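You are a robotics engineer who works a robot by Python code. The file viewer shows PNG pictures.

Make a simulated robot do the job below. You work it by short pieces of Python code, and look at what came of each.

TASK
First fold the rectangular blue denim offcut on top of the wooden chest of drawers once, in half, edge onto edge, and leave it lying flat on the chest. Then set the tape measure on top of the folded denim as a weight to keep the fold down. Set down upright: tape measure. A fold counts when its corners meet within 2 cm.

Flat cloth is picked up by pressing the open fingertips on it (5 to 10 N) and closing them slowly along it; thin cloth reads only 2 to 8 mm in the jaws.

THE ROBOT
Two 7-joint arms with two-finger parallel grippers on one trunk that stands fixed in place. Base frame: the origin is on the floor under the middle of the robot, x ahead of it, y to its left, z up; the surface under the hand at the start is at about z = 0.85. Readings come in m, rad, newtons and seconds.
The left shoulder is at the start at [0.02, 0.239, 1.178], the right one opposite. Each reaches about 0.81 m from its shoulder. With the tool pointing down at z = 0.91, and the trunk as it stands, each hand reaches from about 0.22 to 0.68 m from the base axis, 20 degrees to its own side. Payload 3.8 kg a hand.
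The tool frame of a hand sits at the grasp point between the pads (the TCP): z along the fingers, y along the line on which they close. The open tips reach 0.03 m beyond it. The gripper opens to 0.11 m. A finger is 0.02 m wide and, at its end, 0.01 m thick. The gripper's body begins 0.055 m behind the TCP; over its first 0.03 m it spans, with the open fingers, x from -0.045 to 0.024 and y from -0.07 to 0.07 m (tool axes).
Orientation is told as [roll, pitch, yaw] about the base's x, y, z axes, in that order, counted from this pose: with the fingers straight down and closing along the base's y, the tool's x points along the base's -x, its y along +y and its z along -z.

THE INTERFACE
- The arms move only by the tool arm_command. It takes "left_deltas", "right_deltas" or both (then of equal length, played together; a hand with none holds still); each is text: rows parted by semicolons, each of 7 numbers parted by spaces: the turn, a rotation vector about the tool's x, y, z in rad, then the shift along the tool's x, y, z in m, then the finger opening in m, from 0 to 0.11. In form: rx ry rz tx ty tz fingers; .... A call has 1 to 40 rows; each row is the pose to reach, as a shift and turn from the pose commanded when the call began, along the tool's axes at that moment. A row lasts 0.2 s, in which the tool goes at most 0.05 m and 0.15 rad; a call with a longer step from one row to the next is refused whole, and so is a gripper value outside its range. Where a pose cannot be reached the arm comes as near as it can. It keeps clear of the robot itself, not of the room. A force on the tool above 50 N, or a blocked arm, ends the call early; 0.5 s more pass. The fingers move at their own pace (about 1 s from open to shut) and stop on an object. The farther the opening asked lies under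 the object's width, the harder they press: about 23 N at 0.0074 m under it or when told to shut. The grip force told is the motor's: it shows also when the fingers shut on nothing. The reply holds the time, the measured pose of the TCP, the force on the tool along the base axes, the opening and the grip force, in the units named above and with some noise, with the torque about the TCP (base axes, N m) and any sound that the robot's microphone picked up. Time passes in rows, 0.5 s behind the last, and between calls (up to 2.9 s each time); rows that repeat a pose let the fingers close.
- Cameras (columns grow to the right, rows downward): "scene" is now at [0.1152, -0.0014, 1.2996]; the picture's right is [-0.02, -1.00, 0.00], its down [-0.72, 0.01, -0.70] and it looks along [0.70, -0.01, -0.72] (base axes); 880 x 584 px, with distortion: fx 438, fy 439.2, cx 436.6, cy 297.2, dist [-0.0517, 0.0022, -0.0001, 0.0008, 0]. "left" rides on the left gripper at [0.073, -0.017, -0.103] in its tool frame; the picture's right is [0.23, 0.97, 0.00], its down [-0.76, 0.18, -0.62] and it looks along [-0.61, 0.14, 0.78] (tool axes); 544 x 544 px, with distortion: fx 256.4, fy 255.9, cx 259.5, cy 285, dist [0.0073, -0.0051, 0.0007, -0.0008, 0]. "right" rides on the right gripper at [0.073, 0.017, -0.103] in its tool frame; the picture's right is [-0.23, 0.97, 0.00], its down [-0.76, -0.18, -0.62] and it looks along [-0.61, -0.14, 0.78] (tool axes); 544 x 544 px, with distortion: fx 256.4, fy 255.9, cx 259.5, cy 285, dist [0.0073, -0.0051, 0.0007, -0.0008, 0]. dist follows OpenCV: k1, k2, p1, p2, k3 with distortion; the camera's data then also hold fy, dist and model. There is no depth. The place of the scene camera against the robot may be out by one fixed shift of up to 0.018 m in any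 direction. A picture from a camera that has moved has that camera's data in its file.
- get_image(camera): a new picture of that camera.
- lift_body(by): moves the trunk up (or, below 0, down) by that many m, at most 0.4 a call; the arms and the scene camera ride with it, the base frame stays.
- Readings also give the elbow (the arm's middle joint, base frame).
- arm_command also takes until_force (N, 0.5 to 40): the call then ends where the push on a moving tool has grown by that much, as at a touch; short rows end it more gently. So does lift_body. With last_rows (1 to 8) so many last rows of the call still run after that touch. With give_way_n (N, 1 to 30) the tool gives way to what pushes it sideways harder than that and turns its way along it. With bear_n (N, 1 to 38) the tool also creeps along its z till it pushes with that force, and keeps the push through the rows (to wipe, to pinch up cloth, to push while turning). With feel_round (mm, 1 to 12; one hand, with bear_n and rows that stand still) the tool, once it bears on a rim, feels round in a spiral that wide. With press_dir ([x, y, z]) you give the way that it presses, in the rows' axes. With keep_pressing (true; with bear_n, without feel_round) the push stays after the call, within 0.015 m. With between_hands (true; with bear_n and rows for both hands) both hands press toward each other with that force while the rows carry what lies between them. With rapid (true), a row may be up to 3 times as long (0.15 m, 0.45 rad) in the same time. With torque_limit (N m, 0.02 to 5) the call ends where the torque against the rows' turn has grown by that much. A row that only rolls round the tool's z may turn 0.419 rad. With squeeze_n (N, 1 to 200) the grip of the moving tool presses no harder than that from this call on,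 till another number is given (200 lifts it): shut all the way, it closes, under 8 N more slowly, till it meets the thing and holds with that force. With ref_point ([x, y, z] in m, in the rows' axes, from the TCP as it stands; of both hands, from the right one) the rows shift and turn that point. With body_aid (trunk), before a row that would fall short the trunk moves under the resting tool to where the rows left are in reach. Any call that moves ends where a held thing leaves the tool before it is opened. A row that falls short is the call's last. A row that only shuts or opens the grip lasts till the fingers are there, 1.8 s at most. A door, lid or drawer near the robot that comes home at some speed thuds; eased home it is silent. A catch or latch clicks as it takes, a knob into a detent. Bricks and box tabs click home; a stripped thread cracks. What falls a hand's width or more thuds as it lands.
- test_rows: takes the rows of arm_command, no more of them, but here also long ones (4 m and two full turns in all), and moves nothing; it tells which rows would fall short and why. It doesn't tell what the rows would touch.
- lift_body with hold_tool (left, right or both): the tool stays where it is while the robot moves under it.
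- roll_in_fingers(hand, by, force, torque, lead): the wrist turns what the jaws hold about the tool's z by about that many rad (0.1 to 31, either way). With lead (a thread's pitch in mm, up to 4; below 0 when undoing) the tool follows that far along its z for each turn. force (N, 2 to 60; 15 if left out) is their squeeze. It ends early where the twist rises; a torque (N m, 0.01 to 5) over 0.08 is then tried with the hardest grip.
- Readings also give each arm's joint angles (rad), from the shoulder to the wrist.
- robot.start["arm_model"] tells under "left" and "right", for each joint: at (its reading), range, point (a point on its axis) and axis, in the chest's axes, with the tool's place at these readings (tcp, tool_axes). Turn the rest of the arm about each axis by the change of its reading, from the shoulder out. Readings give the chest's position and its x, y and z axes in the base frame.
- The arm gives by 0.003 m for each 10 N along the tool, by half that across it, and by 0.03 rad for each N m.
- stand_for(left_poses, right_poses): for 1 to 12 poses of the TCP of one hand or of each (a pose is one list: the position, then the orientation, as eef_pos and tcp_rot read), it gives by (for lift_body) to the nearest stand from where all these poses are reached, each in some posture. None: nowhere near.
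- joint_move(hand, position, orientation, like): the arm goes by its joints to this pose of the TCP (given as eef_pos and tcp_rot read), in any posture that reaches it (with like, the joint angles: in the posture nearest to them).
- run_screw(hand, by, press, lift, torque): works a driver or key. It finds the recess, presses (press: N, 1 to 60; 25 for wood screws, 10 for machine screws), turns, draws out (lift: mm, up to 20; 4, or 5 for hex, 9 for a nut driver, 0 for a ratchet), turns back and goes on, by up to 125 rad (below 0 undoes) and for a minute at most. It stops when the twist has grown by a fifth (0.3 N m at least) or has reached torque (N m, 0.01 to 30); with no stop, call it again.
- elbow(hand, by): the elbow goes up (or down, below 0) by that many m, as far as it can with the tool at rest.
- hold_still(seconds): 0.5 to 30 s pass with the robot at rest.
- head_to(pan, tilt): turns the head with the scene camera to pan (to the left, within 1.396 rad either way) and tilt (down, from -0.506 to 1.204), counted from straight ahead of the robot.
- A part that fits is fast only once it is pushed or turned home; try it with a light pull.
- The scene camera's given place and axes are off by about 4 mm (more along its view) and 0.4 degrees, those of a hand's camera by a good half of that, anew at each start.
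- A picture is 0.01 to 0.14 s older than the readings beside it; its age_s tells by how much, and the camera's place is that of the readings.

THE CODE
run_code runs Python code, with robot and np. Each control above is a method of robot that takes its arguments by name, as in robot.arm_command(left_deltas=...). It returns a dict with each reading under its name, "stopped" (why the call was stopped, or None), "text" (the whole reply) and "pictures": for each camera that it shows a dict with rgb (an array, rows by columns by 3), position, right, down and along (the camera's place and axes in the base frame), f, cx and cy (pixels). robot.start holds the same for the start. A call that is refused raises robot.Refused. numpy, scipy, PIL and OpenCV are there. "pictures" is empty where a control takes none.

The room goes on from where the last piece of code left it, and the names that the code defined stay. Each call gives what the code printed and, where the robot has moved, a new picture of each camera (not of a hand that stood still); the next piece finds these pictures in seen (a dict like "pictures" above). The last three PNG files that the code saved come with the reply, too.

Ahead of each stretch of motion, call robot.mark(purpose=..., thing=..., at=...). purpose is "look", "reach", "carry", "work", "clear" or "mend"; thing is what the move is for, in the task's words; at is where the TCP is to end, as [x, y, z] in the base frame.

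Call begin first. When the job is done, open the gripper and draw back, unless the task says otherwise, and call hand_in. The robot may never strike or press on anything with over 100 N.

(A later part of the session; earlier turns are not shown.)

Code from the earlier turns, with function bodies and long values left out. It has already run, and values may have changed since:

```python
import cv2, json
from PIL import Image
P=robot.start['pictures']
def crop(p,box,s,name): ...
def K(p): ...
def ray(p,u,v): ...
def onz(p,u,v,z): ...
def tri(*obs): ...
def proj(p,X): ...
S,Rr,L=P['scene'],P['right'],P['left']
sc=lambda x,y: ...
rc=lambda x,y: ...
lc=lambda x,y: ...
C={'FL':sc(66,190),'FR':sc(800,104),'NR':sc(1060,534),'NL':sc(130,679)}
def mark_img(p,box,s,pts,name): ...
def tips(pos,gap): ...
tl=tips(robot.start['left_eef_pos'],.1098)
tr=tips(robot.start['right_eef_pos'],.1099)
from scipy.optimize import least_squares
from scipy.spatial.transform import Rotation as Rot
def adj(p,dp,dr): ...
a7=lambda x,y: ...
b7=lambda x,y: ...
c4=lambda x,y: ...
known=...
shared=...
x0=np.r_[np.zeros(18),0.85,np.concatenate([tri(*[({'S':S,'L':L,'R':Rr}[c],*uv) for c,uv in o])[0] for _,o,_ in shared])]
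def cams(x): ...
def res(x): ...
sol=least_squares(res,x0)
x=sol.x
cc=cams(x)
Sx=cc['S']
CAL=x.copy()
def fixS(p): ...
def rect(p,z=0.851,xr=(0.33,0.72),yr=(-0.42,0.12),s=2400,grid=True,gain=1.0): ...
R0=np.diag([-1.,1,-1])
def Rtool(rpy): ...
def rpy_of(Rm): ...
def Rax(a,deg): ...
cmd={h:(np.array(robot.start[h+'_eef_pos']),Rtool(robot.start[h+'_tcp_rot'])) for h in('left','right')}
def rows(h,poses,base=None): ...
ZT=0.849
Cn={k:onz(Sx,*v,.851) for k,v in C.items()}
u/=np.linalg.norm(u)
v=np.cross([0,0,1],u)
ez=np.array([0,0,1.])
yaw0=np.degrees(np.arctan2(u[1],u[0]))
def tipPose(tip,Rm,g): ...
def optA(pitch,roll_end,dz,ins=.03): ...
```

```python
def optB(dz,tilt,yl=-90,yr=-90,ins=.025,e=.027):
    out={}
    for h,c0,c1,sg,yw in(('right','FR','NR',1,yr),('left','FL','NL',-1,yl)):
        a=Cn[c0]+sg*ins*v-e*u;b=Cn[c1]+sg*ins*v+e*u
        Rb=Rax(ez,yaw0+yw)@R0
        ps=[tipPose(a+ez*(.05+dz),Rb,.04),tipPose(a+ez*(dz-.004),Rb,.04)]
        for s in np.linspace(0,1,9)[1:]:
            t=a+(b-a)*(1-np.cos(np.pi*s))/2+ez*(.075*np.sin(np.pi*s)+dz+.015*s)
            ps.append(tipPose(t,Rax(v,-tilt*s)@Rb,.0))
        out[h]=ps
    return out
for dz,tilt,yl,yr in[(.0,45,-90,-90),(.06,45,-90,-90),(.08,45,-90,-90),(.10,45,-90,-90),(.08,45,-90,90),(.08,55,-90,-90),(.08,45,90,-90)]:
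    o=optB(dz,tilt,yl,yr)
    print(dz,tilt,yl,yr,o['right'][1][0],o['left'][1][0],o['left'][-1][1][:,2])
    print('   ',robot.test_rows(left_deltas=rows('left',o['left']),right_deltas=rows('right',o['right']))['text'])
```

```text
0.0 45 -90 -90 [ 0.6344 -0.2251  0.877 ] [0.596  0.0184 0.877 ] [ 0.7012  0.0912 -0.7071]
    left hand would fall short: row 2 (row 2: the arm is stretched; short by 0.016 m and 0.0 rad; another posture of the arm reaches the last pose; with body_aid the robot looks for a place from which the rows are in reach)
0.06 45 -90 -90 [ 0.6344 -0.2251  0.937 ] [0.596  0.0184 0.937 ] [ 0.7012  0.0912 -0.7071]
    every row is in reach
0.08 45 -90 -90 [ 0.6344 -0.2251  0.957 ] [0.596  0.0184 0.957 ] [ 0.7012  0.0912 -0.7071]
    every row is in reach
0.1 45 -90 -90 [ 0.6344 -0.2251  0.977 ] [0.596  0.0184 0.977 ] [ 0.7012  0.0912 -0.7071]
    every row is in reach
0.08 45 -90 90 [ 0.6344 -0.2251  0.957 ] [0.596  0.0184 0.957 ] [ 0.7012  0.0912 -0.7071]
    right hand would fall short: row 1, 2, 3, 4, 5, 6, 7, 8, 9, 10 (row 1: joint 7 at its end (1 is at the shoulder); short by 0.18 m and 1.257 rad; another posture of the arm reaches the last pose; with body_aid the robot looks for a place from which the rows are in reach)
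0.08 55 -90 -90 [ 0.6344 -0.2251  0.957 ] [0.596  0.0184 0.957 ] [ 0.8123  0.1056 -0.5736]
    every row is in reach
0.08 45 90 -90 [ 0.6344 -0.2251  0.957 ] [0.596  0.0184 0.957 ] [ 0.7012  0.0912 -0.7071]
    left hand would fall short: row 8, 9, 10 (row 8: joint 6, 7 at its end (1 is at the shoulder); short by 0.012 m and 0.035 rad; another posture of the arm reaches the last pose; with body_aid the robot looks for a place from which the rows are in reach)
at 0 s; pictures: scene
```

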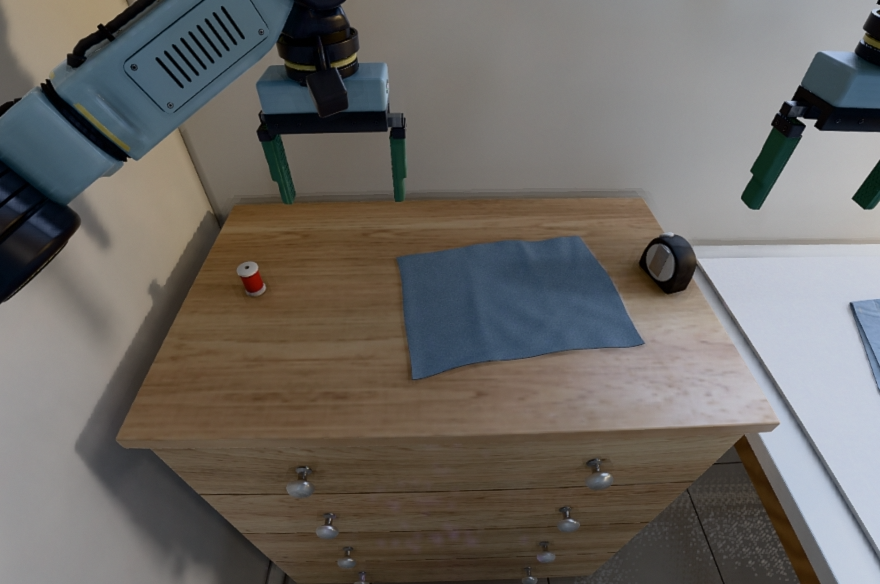

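```python
from scipy.spatial.transform import Slerp
def ease(s): return s*s*(3-2*s)
def bez(ps,s):
    ps=[np.array(p,float) for p in ps]
    while len(ps)>1: ps=[a+(b-a)*s for a,b in zip(ps[:-1],ps[1:])]
    return ps[0]
def slerp(A,B,s): return A@Rot.from_rotvec(Rot.from_matrix(A.T@B).as_rotvec()*s).as_matrix()
def path(h,via,R1,g0,g1,n,rs=1.0):
    p0,Ra=cmd[h];out=[]
    for i in range(1,n+1):
        s=ease(i/n);out.append((bez([p0]+list(via),s),slerp(Ra,R1,ease(min(1,i/n/rs))),g0+(g1-g0)*min(1,i/n*1.5)))
    return out
def steps(h,ps):
    a=[cmd[h]]+[(p,Rm) for p,Rm,_ in ps]
    return max(np.linalg.norm(q[0]-p[0]) for p,q in zip(a[:-1],a[1:])),max(Rot.from_matrix(p[1].T@q[1]).magnitude() for p,q in zip(a[:-1],a[1:]))
def show(r):
    print('t',r['t'],'stopped',r['stopped'])
    for h in('left','right'):
        if h+'_eef_pos' in r: print(h,r[h+'_eef_pos'],r[h+'_tcp_rot'],'F',r[h+'_force'],'T',r[h+'_torque'],'gap',r[h+'_finger_gap'],r[h+'_gripper_force'],'elbow',r[h+'_elbow'],r[h+'_joint angles'])
def sync(r,hs=('left','right')):
    for h in hs: cmd[h]=(np.array(r[h+'_eef_pos']),Rtool(r[h+'_tcp_rot']))
def go(left=None,right=None,**kw):
    a={}
    if left: a['left_deltas']=rows('left',left)
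    if right: a['right_deltas']=rows('right',right)
    r=robot.arm_command(**a,**kw)
    for h,ps in(('left',left),('right',right)):
        if ps:
            if r['stopped'] or 'bear_n' in kw or 'until_force' in kw: sync(r,[h])
            else: cmd[h]=(np.array(ps[-1][0]),ps[-1][1])
    return r
Rg=Rax(ez,yaw0-90)@R0
G={'right':np.array([0.665,-0.247,0])+.025*v-.028*u,'left':np.array([0.620,0.047,0])-.025*v-.028*u}
hov={h:G[h]+ez*(ZT+.03+.025) for h in G}
robot.mark(purpose='reach',thing='blue denim offcut',at=list(map(float,hov['right'])))
r=robot.lift_body(by=-0.08);show(r);sync(r)
pl=path('left',[hov['left']+ez*.05,hov['left']],Rg,.11,.045,16)
pr=path('right',[np.array([.54,-.25,1.02]),hov['right']+ez*.07,hov['right']],Rg,.11,.045,16)
print(steps('left',pl),steps('right',pr))
t=robot.test_rows(left_deltas=rows('left',pl),right_deltas=rows('right',pr))['text'];print(t)
if 'every row is in reach' in t:
    r=go(pl,pr);print(r['text'])
```

```text
t 1.5 stopped None
left [0.5252, 0.0873, 0.9723] [-0.002, -0.001, 0.003] F [0.3, 0.7, -0.1] T [-0.01, -0.02, -0.01] gap 0.1098 0.1 elbow [0.3374, 0.2898, 1.052] [1.393, 0.246, -1.045, 1.288, 1.248, -1.972, 0.93]
right [0.4552, -0.3745, 1.0054] [0.0, -0.003, 0.001] F [0.5, 0.4, 0.1] T [0.0, -0.02, 0.01] gap 0.1099 0.0 elbow [0.2116, -0.4987, 1.0741] [1.353, 1.004, -0.949, 1.637, -1.669, 2.011, -2.566]
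(np.float64(0.012883867687843836), 0.1347140353415766) (np.float64(0.028496026978312595), 0.13452771150136222)
every row is in reach
t: 5.1
left_eef_pos: [0.5956, 0.0187, 0.9003]
left_tcp_rot: [-0.005, 0.003, -1.44]
left_force: [-1.0, 0.3, -0.3]
left_torque: [0.04, 0.0, 0.0]
left_finger_gap: 0.045
left_gripper_force: 0.1
left_joint angles: [1.499, -0.155, -1.325, 0.456, 1.309, -1.625, -0.845]
left_elbow: [0.3319, 0.1609, 1.084]
right_eef_pos: [0.6351, -0.2266, 0.902]
right_tcp_rot: [-0.007, -0.002, -1.443]
right_force: [-0.4, -1.3, -0.1]
right_torque: [0.02, 0.01, -0.01]
right_finger_gap: 0.0451
right_gripper_force: 0.0
right_joint angles: [1.513, 0.215, -1.379, 0.497, -1.756, 1.613, -1.422]
right_elbow: [0.3389, -0.2778, 1.0879]
left joints allow a turn about the tool's z of: [2.094, -3.84]
right joints allow a turn about the tool's z of: [4.363, -1.571]
trunk travel left (down, up): [-0.195, 0.375]
chest position: [0.0004, -0.0003, 1.0997]
chest axes: [[1.0, 0.0, 0.0], [0.0, 1.0, 0.0003], [0.0, -0.0003, 1.0]]
head pan, tilt: [-0.016, 0.798]
at 5 s; pictures: scene, right, left
```

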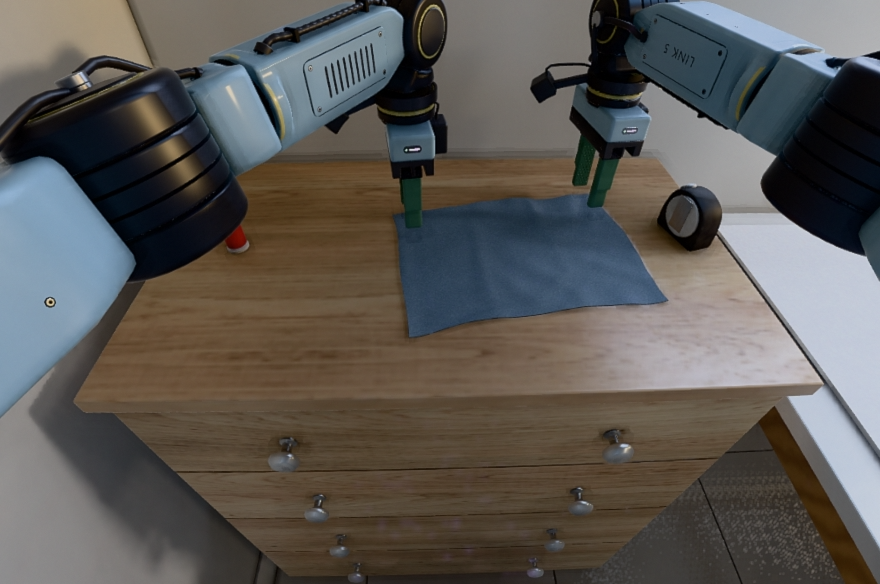

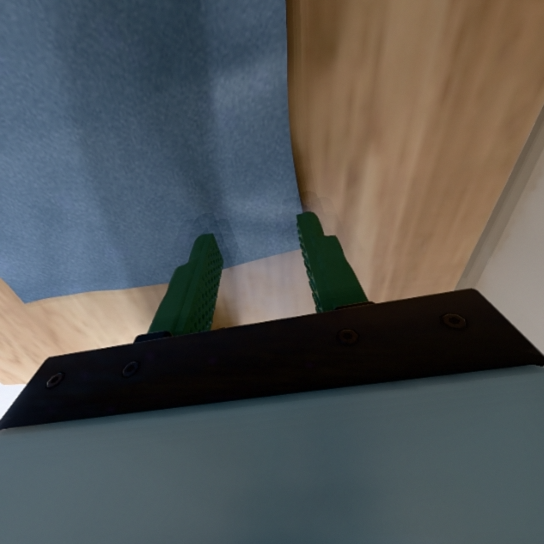

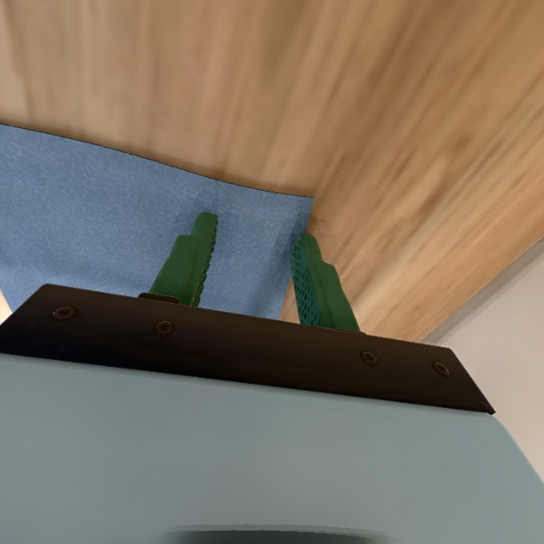

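```python
def fixH(p,h):
    i=6 if h=='left' else 12
    p0=P[h];B0=np.stack([p0['right'],p0['down'],p0['along']],1);B=np.stack([p['right'],p['down'],p['along']],1)
    T=B@np.linalg.inv(B0)
    return adj(p,T@CAL[i:i+3],T@CAL[i+3:i+6])
def foot(p,Rm,gap,z):
    out=[]
    for sy in(1,-1):
        out.append([np.r_[(p+Rm@np.array([dx,sy*(gap/2+t),.03]))[:2],z] for dx,t in((-.01,0),(.01,0),(.01,.01),(-.01,.01))])
    return np.array(out)
def overlay(p,box,s,polys,name,gain=1.2):
    im=np.array(Image.fromarray(p['rgb']).crop(box).resize(((box[2]-box[0])*s,(box[3]-box[1])*s),Image.BICUBIC))
    im=np.clip(im*gain,0,255).astype('u1')
    for q in polys:
        uv=(proj(p,q)+.5-np.array(box[:2]))*s
        cv2.polylines(im,[np.round(uv).astype('i4')],True,(255,0,0),1)
    Image.fromarray(im).save(name)
H1={h:fixH(seen[h],h) for h in('left','right')}
for h,n in(('left','a.png'),('right','b.png')):
    p=np.array(r[h+'_eef_pos']);Rm=Rtool(r[h+'_tcp_rot'])
    overlay(H1[h],(160,150,370,310),5,list(foot(p,Rm,.045,.851))+list(foot(p,Rm,.045,p[2]-.03)),n)
S1=fixS(seen['scene'])
print(onz(H1['left'],313.5,197.5,.851),tri((H1['left'],313.5,197.5),(cc['L'],*lc(845,937))))
print(onz(H1['right'],24,303,.851),tri((H1['right'],24,303),(cc['R'],*rc(527,213))))
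Image.fromarray(rect(S1,gain=1.6)).save('c.png')
```

```text
[0.6227 0.046  0.851 ] (array([0.6222, 0.0468, 0.8501]), [0.0011625213771337278, 0.0011625213771337508])
[ 0.4414 -0.2759  0.851 ] (array([ 0.4438, -0.2747,  0.8527]), [0.00015614893070042688, 0.00015614893070058292])
at 5 s; pictures: a.png, b.png, c.png
```

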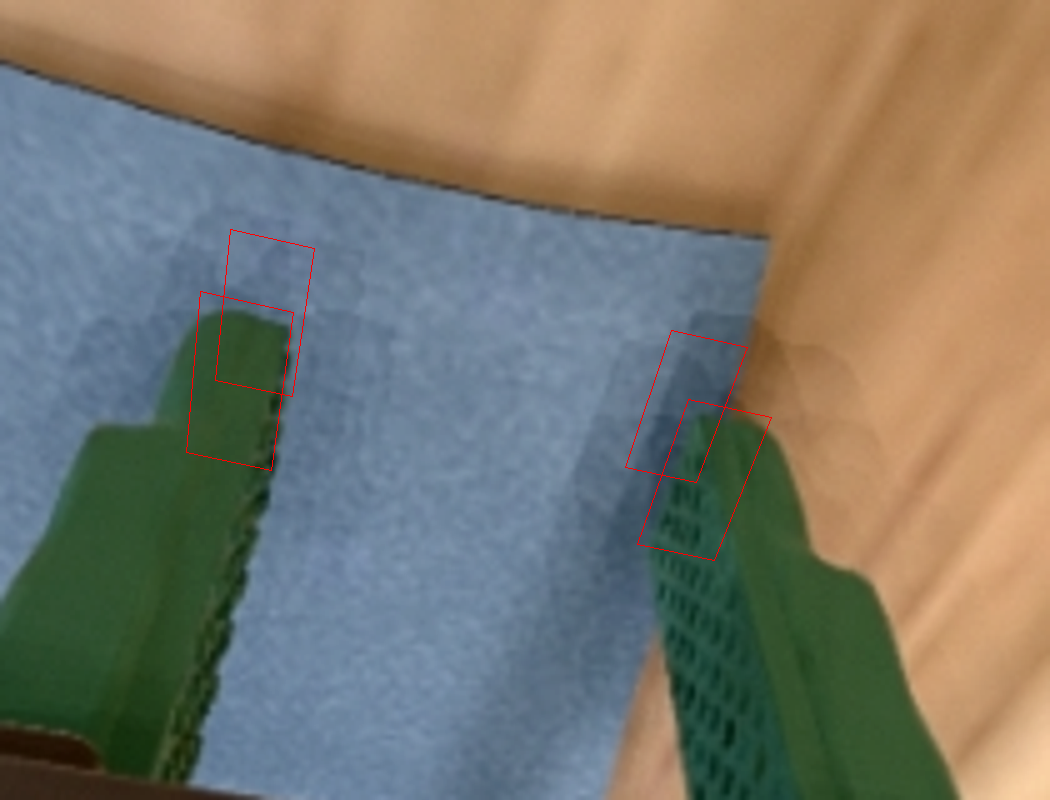

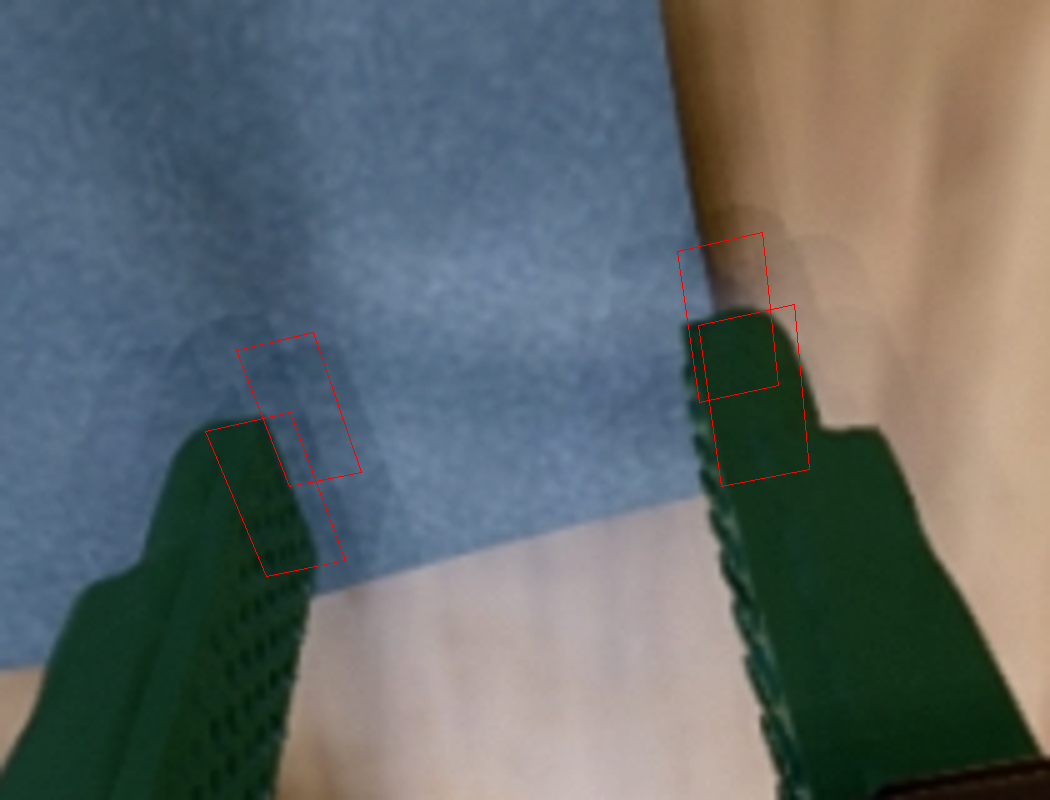

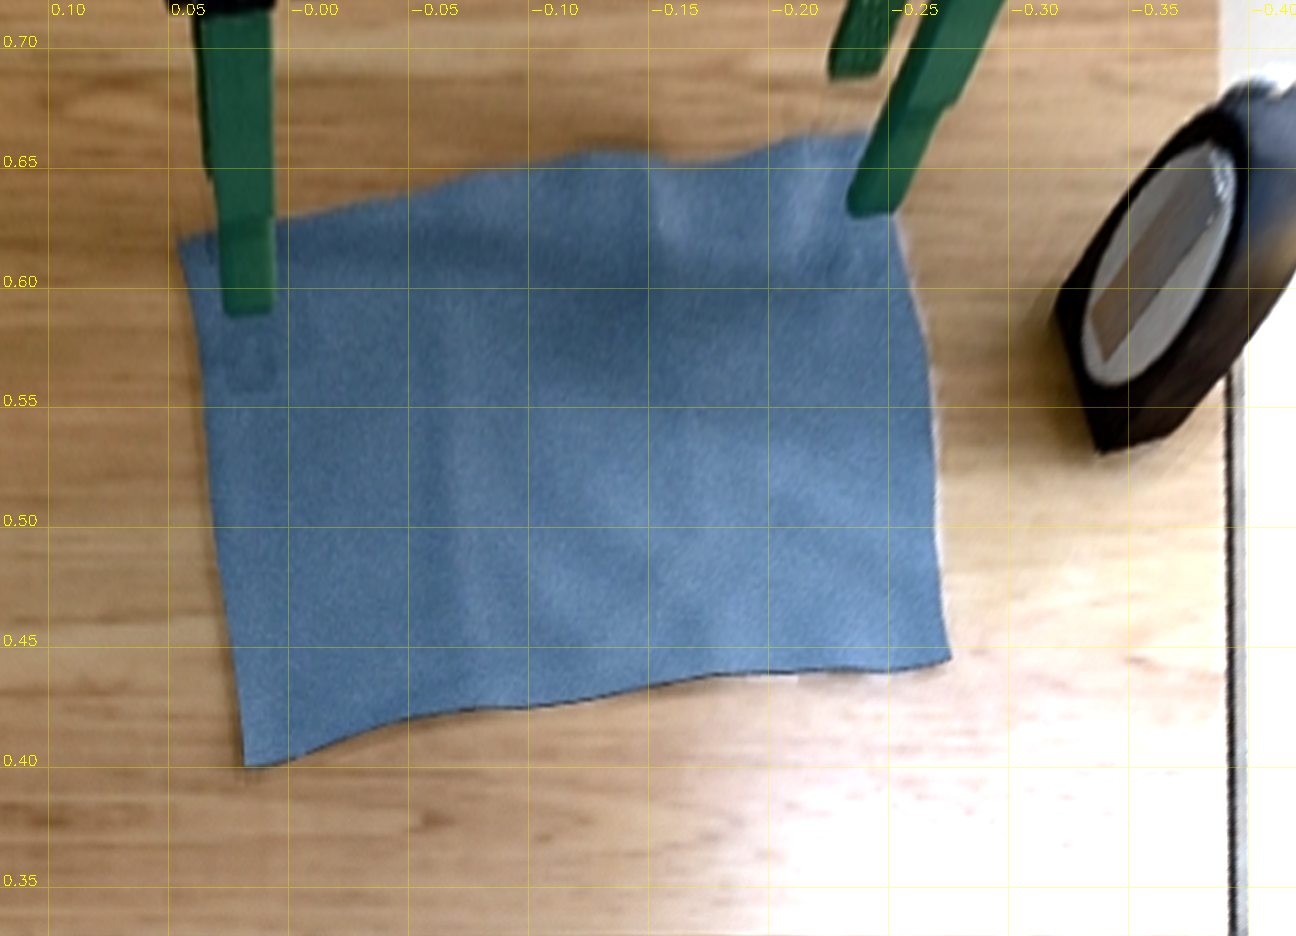

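```python
G['left']=G['left']+.0025*u; G['right']=G['right']-.003*u+.001*v
robot.mark(purpose='reach',thing='blue denim offcut',at=list(map(float,G['right']+ez*.88)))
zs=[.898,.893,.888,.885,.882,.880,.878,.876,.874]
ps={}
for h in G:
    p0=cmd[h][0];ps[h]=[(np.r_[(p0+(G[h]-p0)*min(1,(i+1)/3))[:2],z+(0.001 if h=='left' else 0)],Rg,.045) for i,z in enumerate(zs)]
r=go(ps['left'],ps['right'],until_force=4);print(r['text'])
```

```text
t: 6.8
left_eef_pos: [0.597, 0.0198, 0.8829]
left_tcp_rot: [-0.005, 0.003, -1.438]
left_force: [0.2, 0.5, 0.8]
left_torque: [0.0, 0.05, 0.01]
left_finger_gap: 0.045
left_gripper_force: 0.1
left_joint angles: [1.475, -0.183, -1.325, 0.387, 1.293, -1.588, -0.881]
left_elbow: [0.3296, 0.1526, 1.0767]
right_eef_pos: [0.6312, -0.2269, 0.8817]
right_tcp_rot: [-0.004, -0.002, -1.446]
right_force: [0.0, 0.0, 0.3]
right_torque: [0.01, -0.02, 0.01]
right_finger_gap: 0.0451
right_gripper_force: 0.2
right_joint angles: [1.477, 0.236, -1.384, 0.545, -1.759, 1.583, -1.4]
right_elbow: [0.3377, -0.2851, 1.0749]
left joints allow a turn about the tool's z of: [2.094, -4.014]
right joints allow a turn about the tool's z of: [4.363, -1.571]
trunk travel left (down, up): [-0.197, 0.373]
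chest position: [0.0003, -0.0001, 1.0996]
chest axes: [[1.0, 0.0, 0.0001], [0.0, 1.0, 0.0], [-0.0001, 0.0, 1.0]]
head pan, tilt: [-0.016, 0.798]
stopped in row 6 (right hand): the force on the tool changed by as much as was asked; the commanded pose now lies on the row's line, as far along as the tool got
at 7 s; pictures: scene, right, left
```

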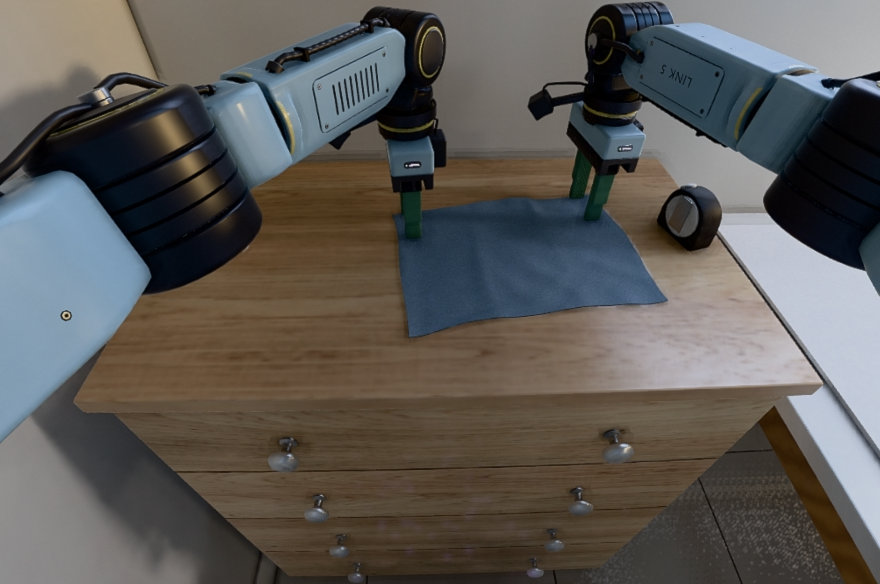

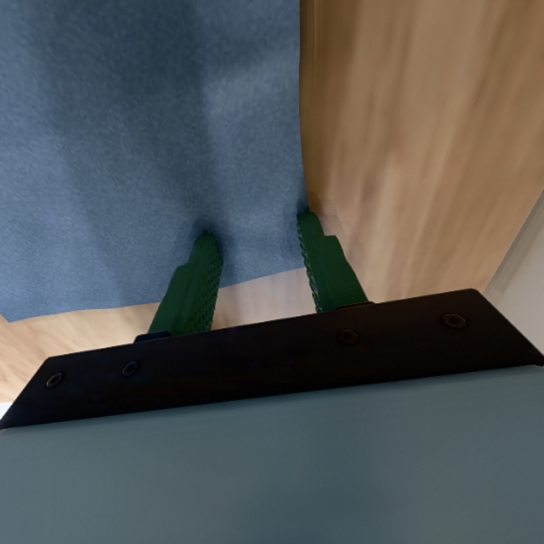

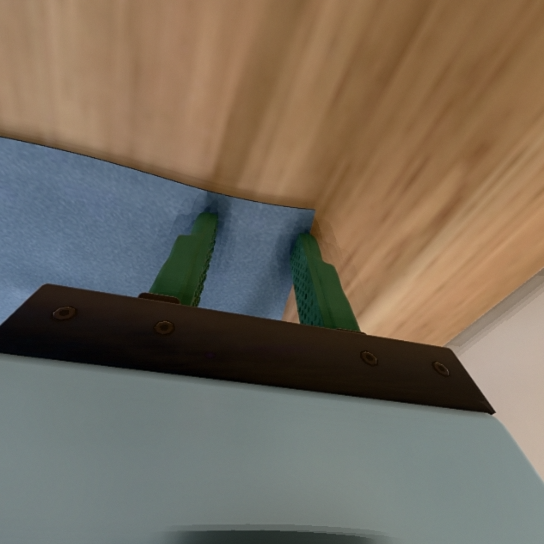

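```python
robot.mark(purpose='work',thing='blue denim offcut',at=list(map(float,G['right']+ez*.88)))
gs=[.045]*5+list(np.arange(.041,0,-.004))+[0,0,0]
gs=[max(0,g) if g>.003 else 0 for g in gs]
txt='; '.join('0 0 0 0 0 0 %.4f'%g for g in gs)
r=robot.arm_command(left_deltas=txt,right_deltas=txt,bear_n=7);print(r['text']);sync(r)
```

```text
t: 17.4
left_eef_pos: [0.5975, 0.0183, 0.882]
left_tcp_rot: [0.0, -0.002, -1.446]
left_force: [1.3, -1.7, 7.3]
left_mean force: [0.82, -0.61, 6.66]
left_torque: [-0.01, -0.05, 0.0]
left_finger_gap: 0.0062
left_gripper_force: 7.5
left_joint angles: [1.471, -0.178, -1.319, 0.398, 1.288, -1.581, -0.885]
left_elbow: [0.3311, 0.1525, 1.077]
right_eef_pos: [0.6311, -0.2272, 0.8812]
right_tcp_rot: [0.002, 0.004, -1.438]
right_force: [-0.6, 0.1, 7.0]
right_mean force: [0.06, 0.55, 6.62]
right_torque: [0.05, -0.05, -0.04]
right_finger_gap: 0.0039
right_gripper_force: 6.1
right_joint angles: [1.475, 0.241, -1.382, 0.552, -1.758, 1.576, -1.403]
right_elbow: [0.3399, -0.2865, 1.0763]
left joints allow a turn about the tool's z of: [2.094, -4.014]
right joints allow a turn about the tool's z of: [4.363, -1.571]
trunk travel left (down, up): [-0.197, 0.373]
chest position: [-0.0009, 0.0002, 1.0999]
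chest axes: [[1.0, 0.0, 0.001], [0.0, 1.0, -0.0002], [-0.001, 0.0002, 1.0]]
head pan, tilt: [-0.016, 0.798]
at 17 s; pictures: scene, right, left
```

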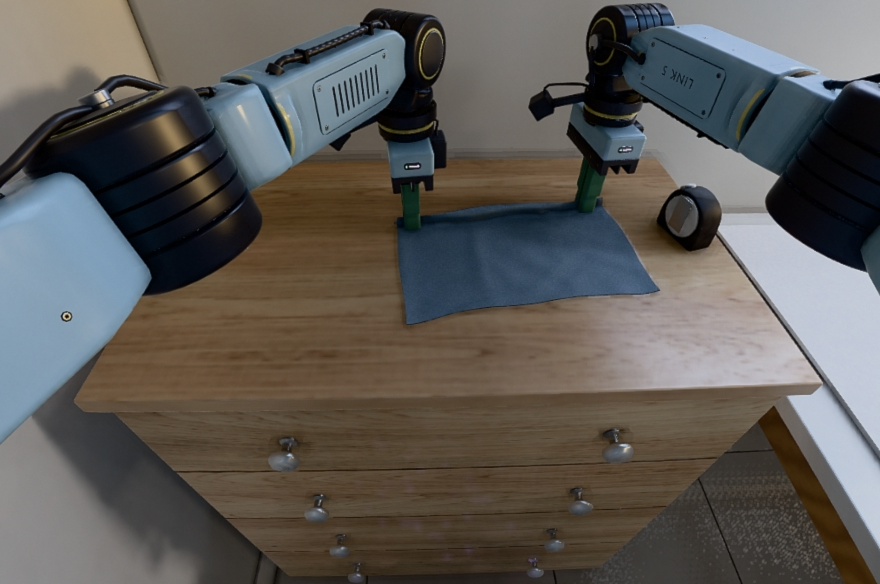

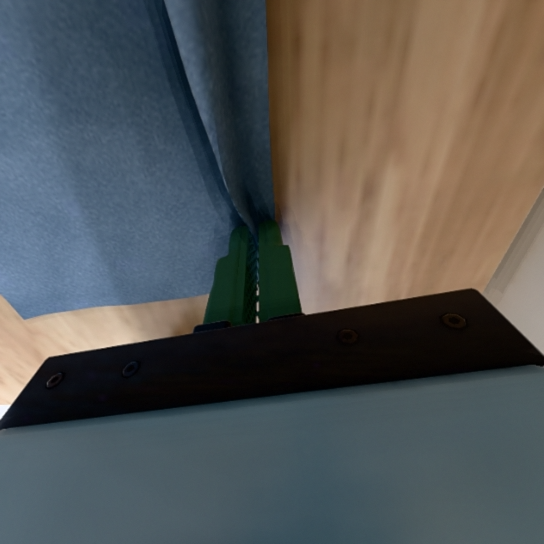

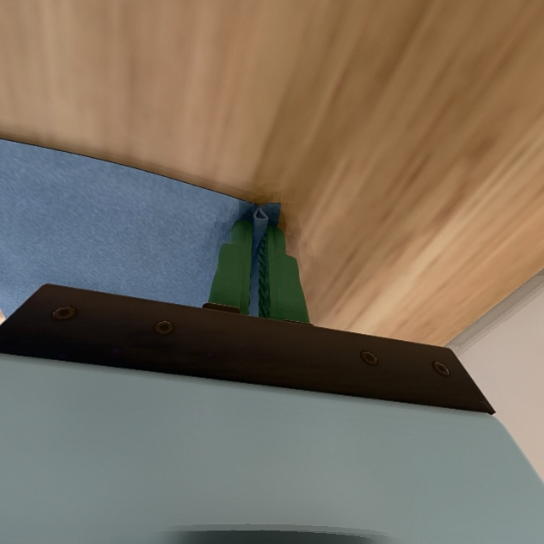

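```python
S2=fixS(seen['scene']);H2={h:fixH(seen[h],h) for h in('left','right')}
Image.fromarray(rect(S2,gain=1.6)).save('a.png')
overlay(H2['left'],(200,170,320,290),8,[],'b.png',1.5)
overlay(H2['right'],(150,100,330,290),5,[],'c.png',1.7)
print(onz(H2['right'],24,320,.852))
```

```text
[ 0.4592 -0.2728  0.852 ]
at 17 s; pictures: a.png, b.png, c.png
```

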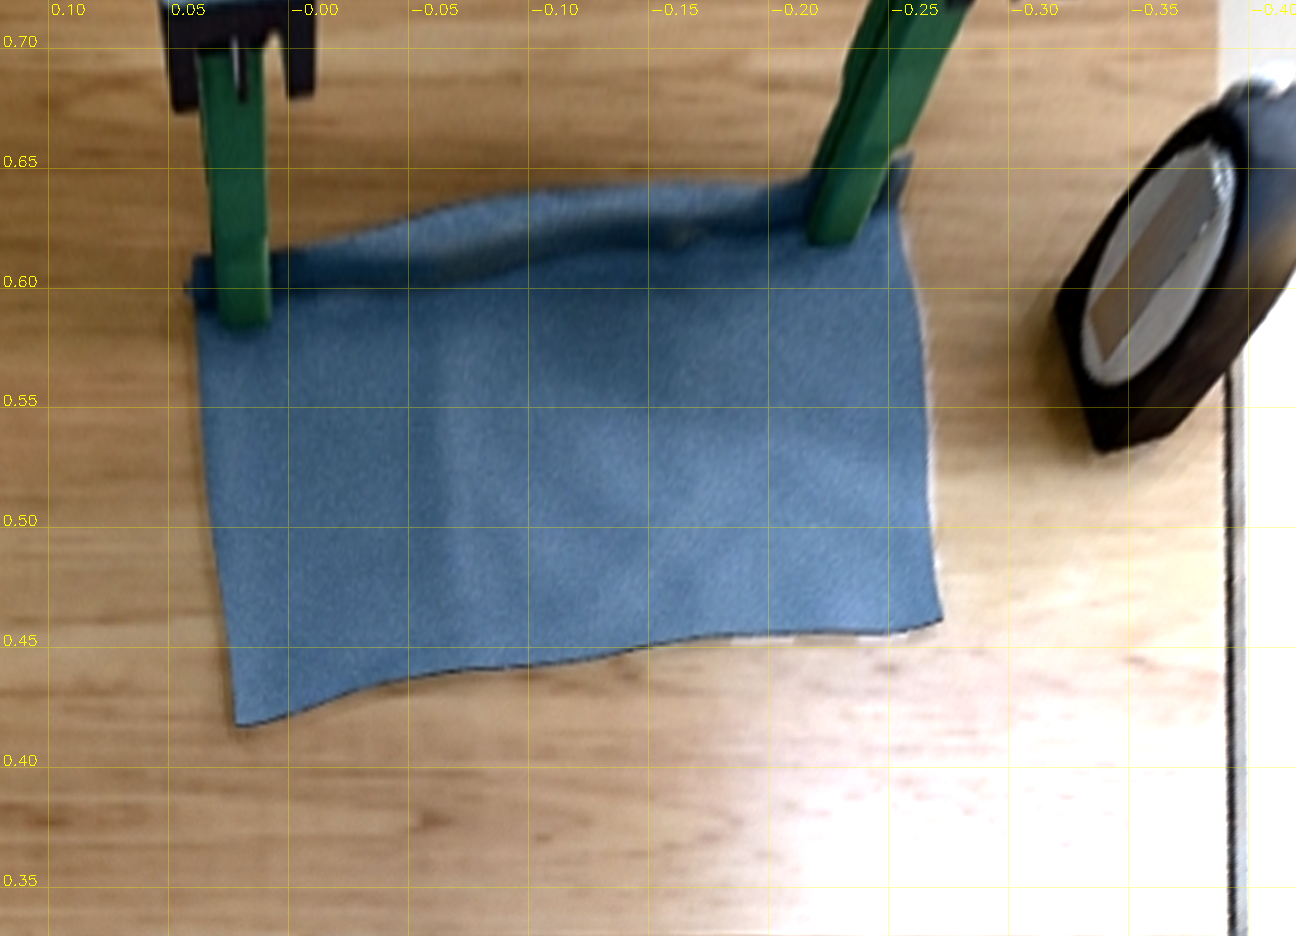

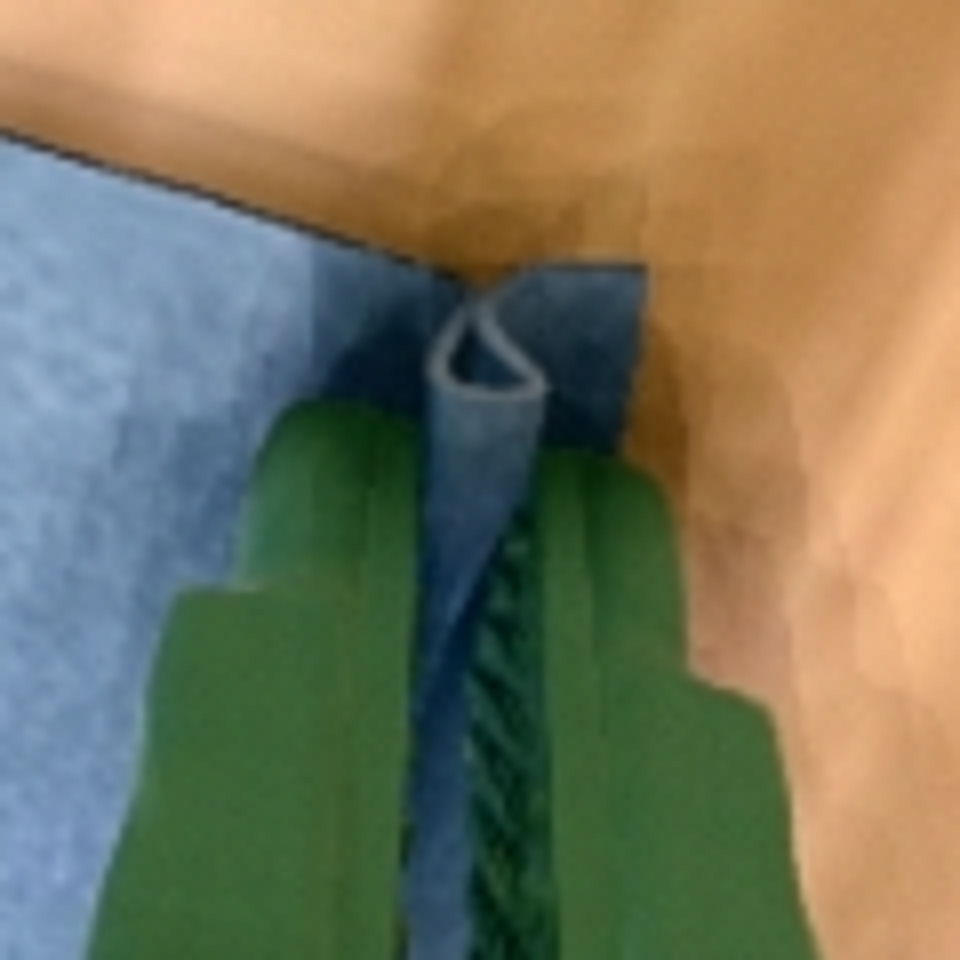

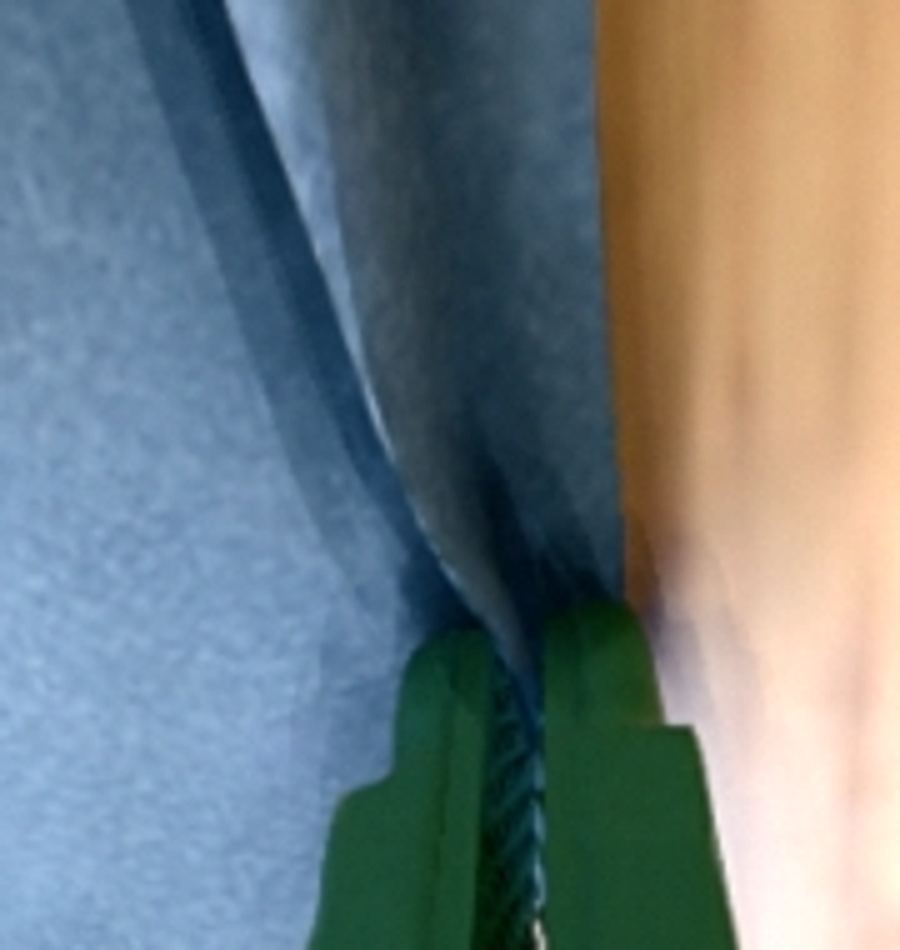

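```python
NC={'left':np.array([.417,.022,0]),'right':np.array([.461,-.272,0])}
ins={'left':-.0254,'right':.024};dend={'left':.046,'right':.048}
tip0={h:cmd[h][0]+.03*cmd[h][1][:,2] for h in cmd}
base={h:(cmd[h][0]-ez*.002,cmd[h][1]) for h in cmd}   # commanded pose lies ~2 mm lower while pressing
def arc(h,s):
    a=tip0[h].copy();a[2]=.852;b=NC[h]+ins[h]*v+dend[h]*u;b[2]=.852
    q=bez([[0,0],[.12,.045],[.5,.125],[.85,.05],[1,.017]],s)
    return a+(b-a)*q[0]+ez*q[1], Rax(v,-45*ease(np.clip((s-.15)/.85,0,1)))@Rg
for s in np.linspace(0,1,11): 
    t,Rm=arc('left',s);print(round(s,2),round((t-NC['left'])@u,4),round(t[2]-.852,4),round(np.degrees(np.arccos(-Rm[2,2])),1))
S_STOP=.8
ps={h:[tipPose(*arc(h,S_STOP*(.5*ease(i/18)+.5*i/18)),0) for i in range(1,19)] for h in cmd}
for h in cmd: cmd[h]=base[h]
print(steps('left',ps['left']),steps('right',ps['right']))
t=robot.test_rows(left_deltas=rows('left',ps['left']),right_deltas=rows('right',ps['right']))['text'];print(t)
if 'every row is in reach' in t:
    robot.mark(purpose='work',thing='blue denim offcut',at=list(map(float,ps['right'][-1][0])))
    r=go(ps['left'],ps['right']);print(r['text']);print(cmd['left'][0],cmd['right'][0])
```

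```text
0.0 0.1785 0.0 0.0
0.1 0.1702 0.0194 0.0
0.2 0.1587 0.0389 0.4
0.3 0.1448 0.0555 3.7
0.4 0.1294 0.0669 9.4
0.5 0.1133 0.0717 16.6
0.6 0.0971 0.0696 24.5
0.7 0.0816 0.0611 32.1
0.8 0.0675 0.0478 38.7
0.9 0.0554 0.032 43.3
1.0 0.046 0.017 45.0
(np.float64(0.011998070593692458), 0.07268995803462897) (np.float64(0.011759601118012232), 0.07268995803462897)
every row is in reach
t: 21.5
left_eef_pos: [0.469, 0.0021, 0.9208]
left_tcp_rot: [0.676, 0.005, -1.436]
left_force: [0.7, -0.3, 0.3]
left_torque: [0.01, 0.02, -0.02]
left_finger_gap: 0.0026
left_gripper_force: 22.7
left_joint angles: [1.436, 0.232, -1.524, 1.866, 0.78, -1.737, 0.113]
left_elbow: [0.3352, 0.2837, 1.0564]
right_eef_pos: [0.5051, -0.2398, 0.9219]
right_tcp_rot: [0.67, -0.006, -1.446]
right_force: [-0.9, -0.5, -1.1]
right_torque: [0.03, 0.01, 0.0]
right_finger_gap: 0.0029
right_gripper_force: 3.7
right_joint angles: [1.299, 1.004, -1.332, 2.063, -2.244, 1.248, -0.588]
right_elbow: [0.2093, -0.495, 1.0519]
left joints allow a turn about the tool's z of: [3.491, -3.316]
right joints allow a turn about the tool's z of: [4.363, -2.618]
trunk travel left (down, up): [-0.197, 0.373]
chest position: [-0.0, 0.0, 1.0982]
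chest axes: [[1.0, 0.0, 0.0], [0.0, 1.0, 0.0], [0.0, 0.0, 1.0]]
head pan, tilt: [-0.016, 0.798]
[0.4687 0.0028 0.9232] [ 0.5073 -0.242   0.9232]
at 22 s; pictures: scene, right, left
```

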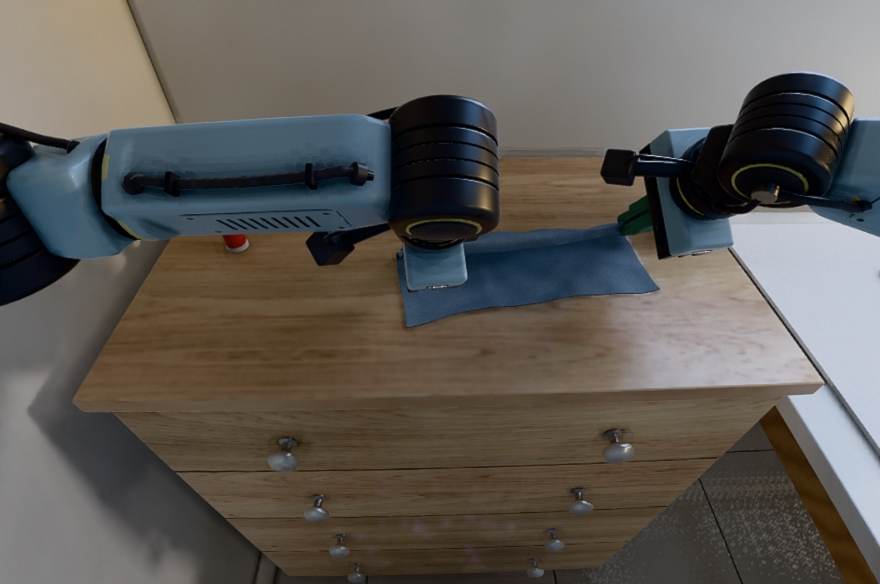

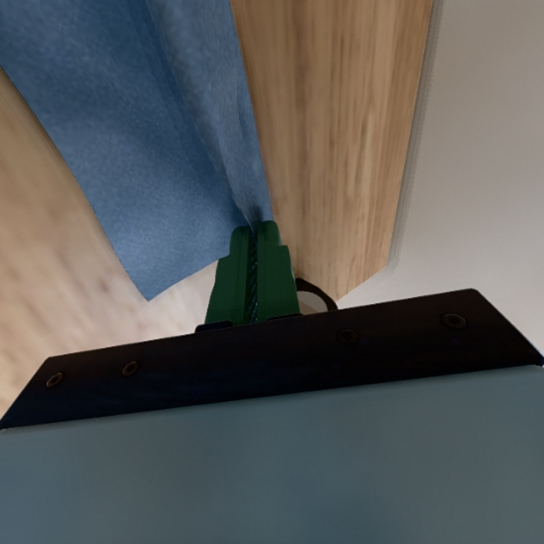

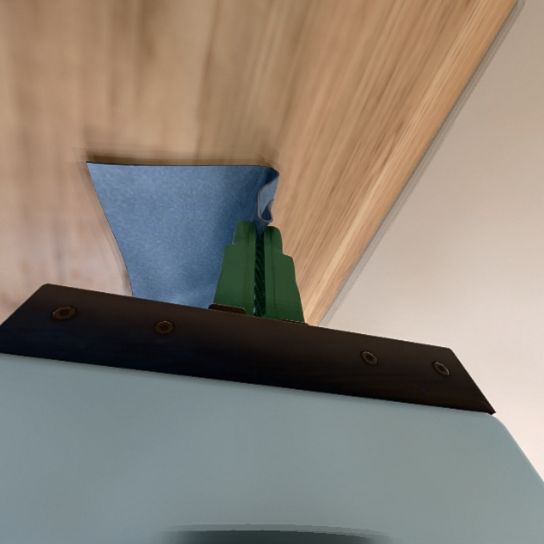

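```python
S3=fixS(seen['scene']);H3={h:fixH(seen[h],h) for h in('left','right')}
Image.fromarray(rect(S3,gain=1.6)).save('a.png')
overlay(H3['left'],(200,140,320,260),8,[],'b.png',1.5)
overlay(H3['right'],(130,100,330,310),5,[],'c.png',1.7)
print(onz(H3['right'],148,301.5,.852),onz(H3['left'],86,162,.852))
```

```text
[ 0.4625 -0.2709  0.852 ] [0.4154 0.0205 0.852 ]
at 22 s; pictures: a.png, b.png, c.png
```

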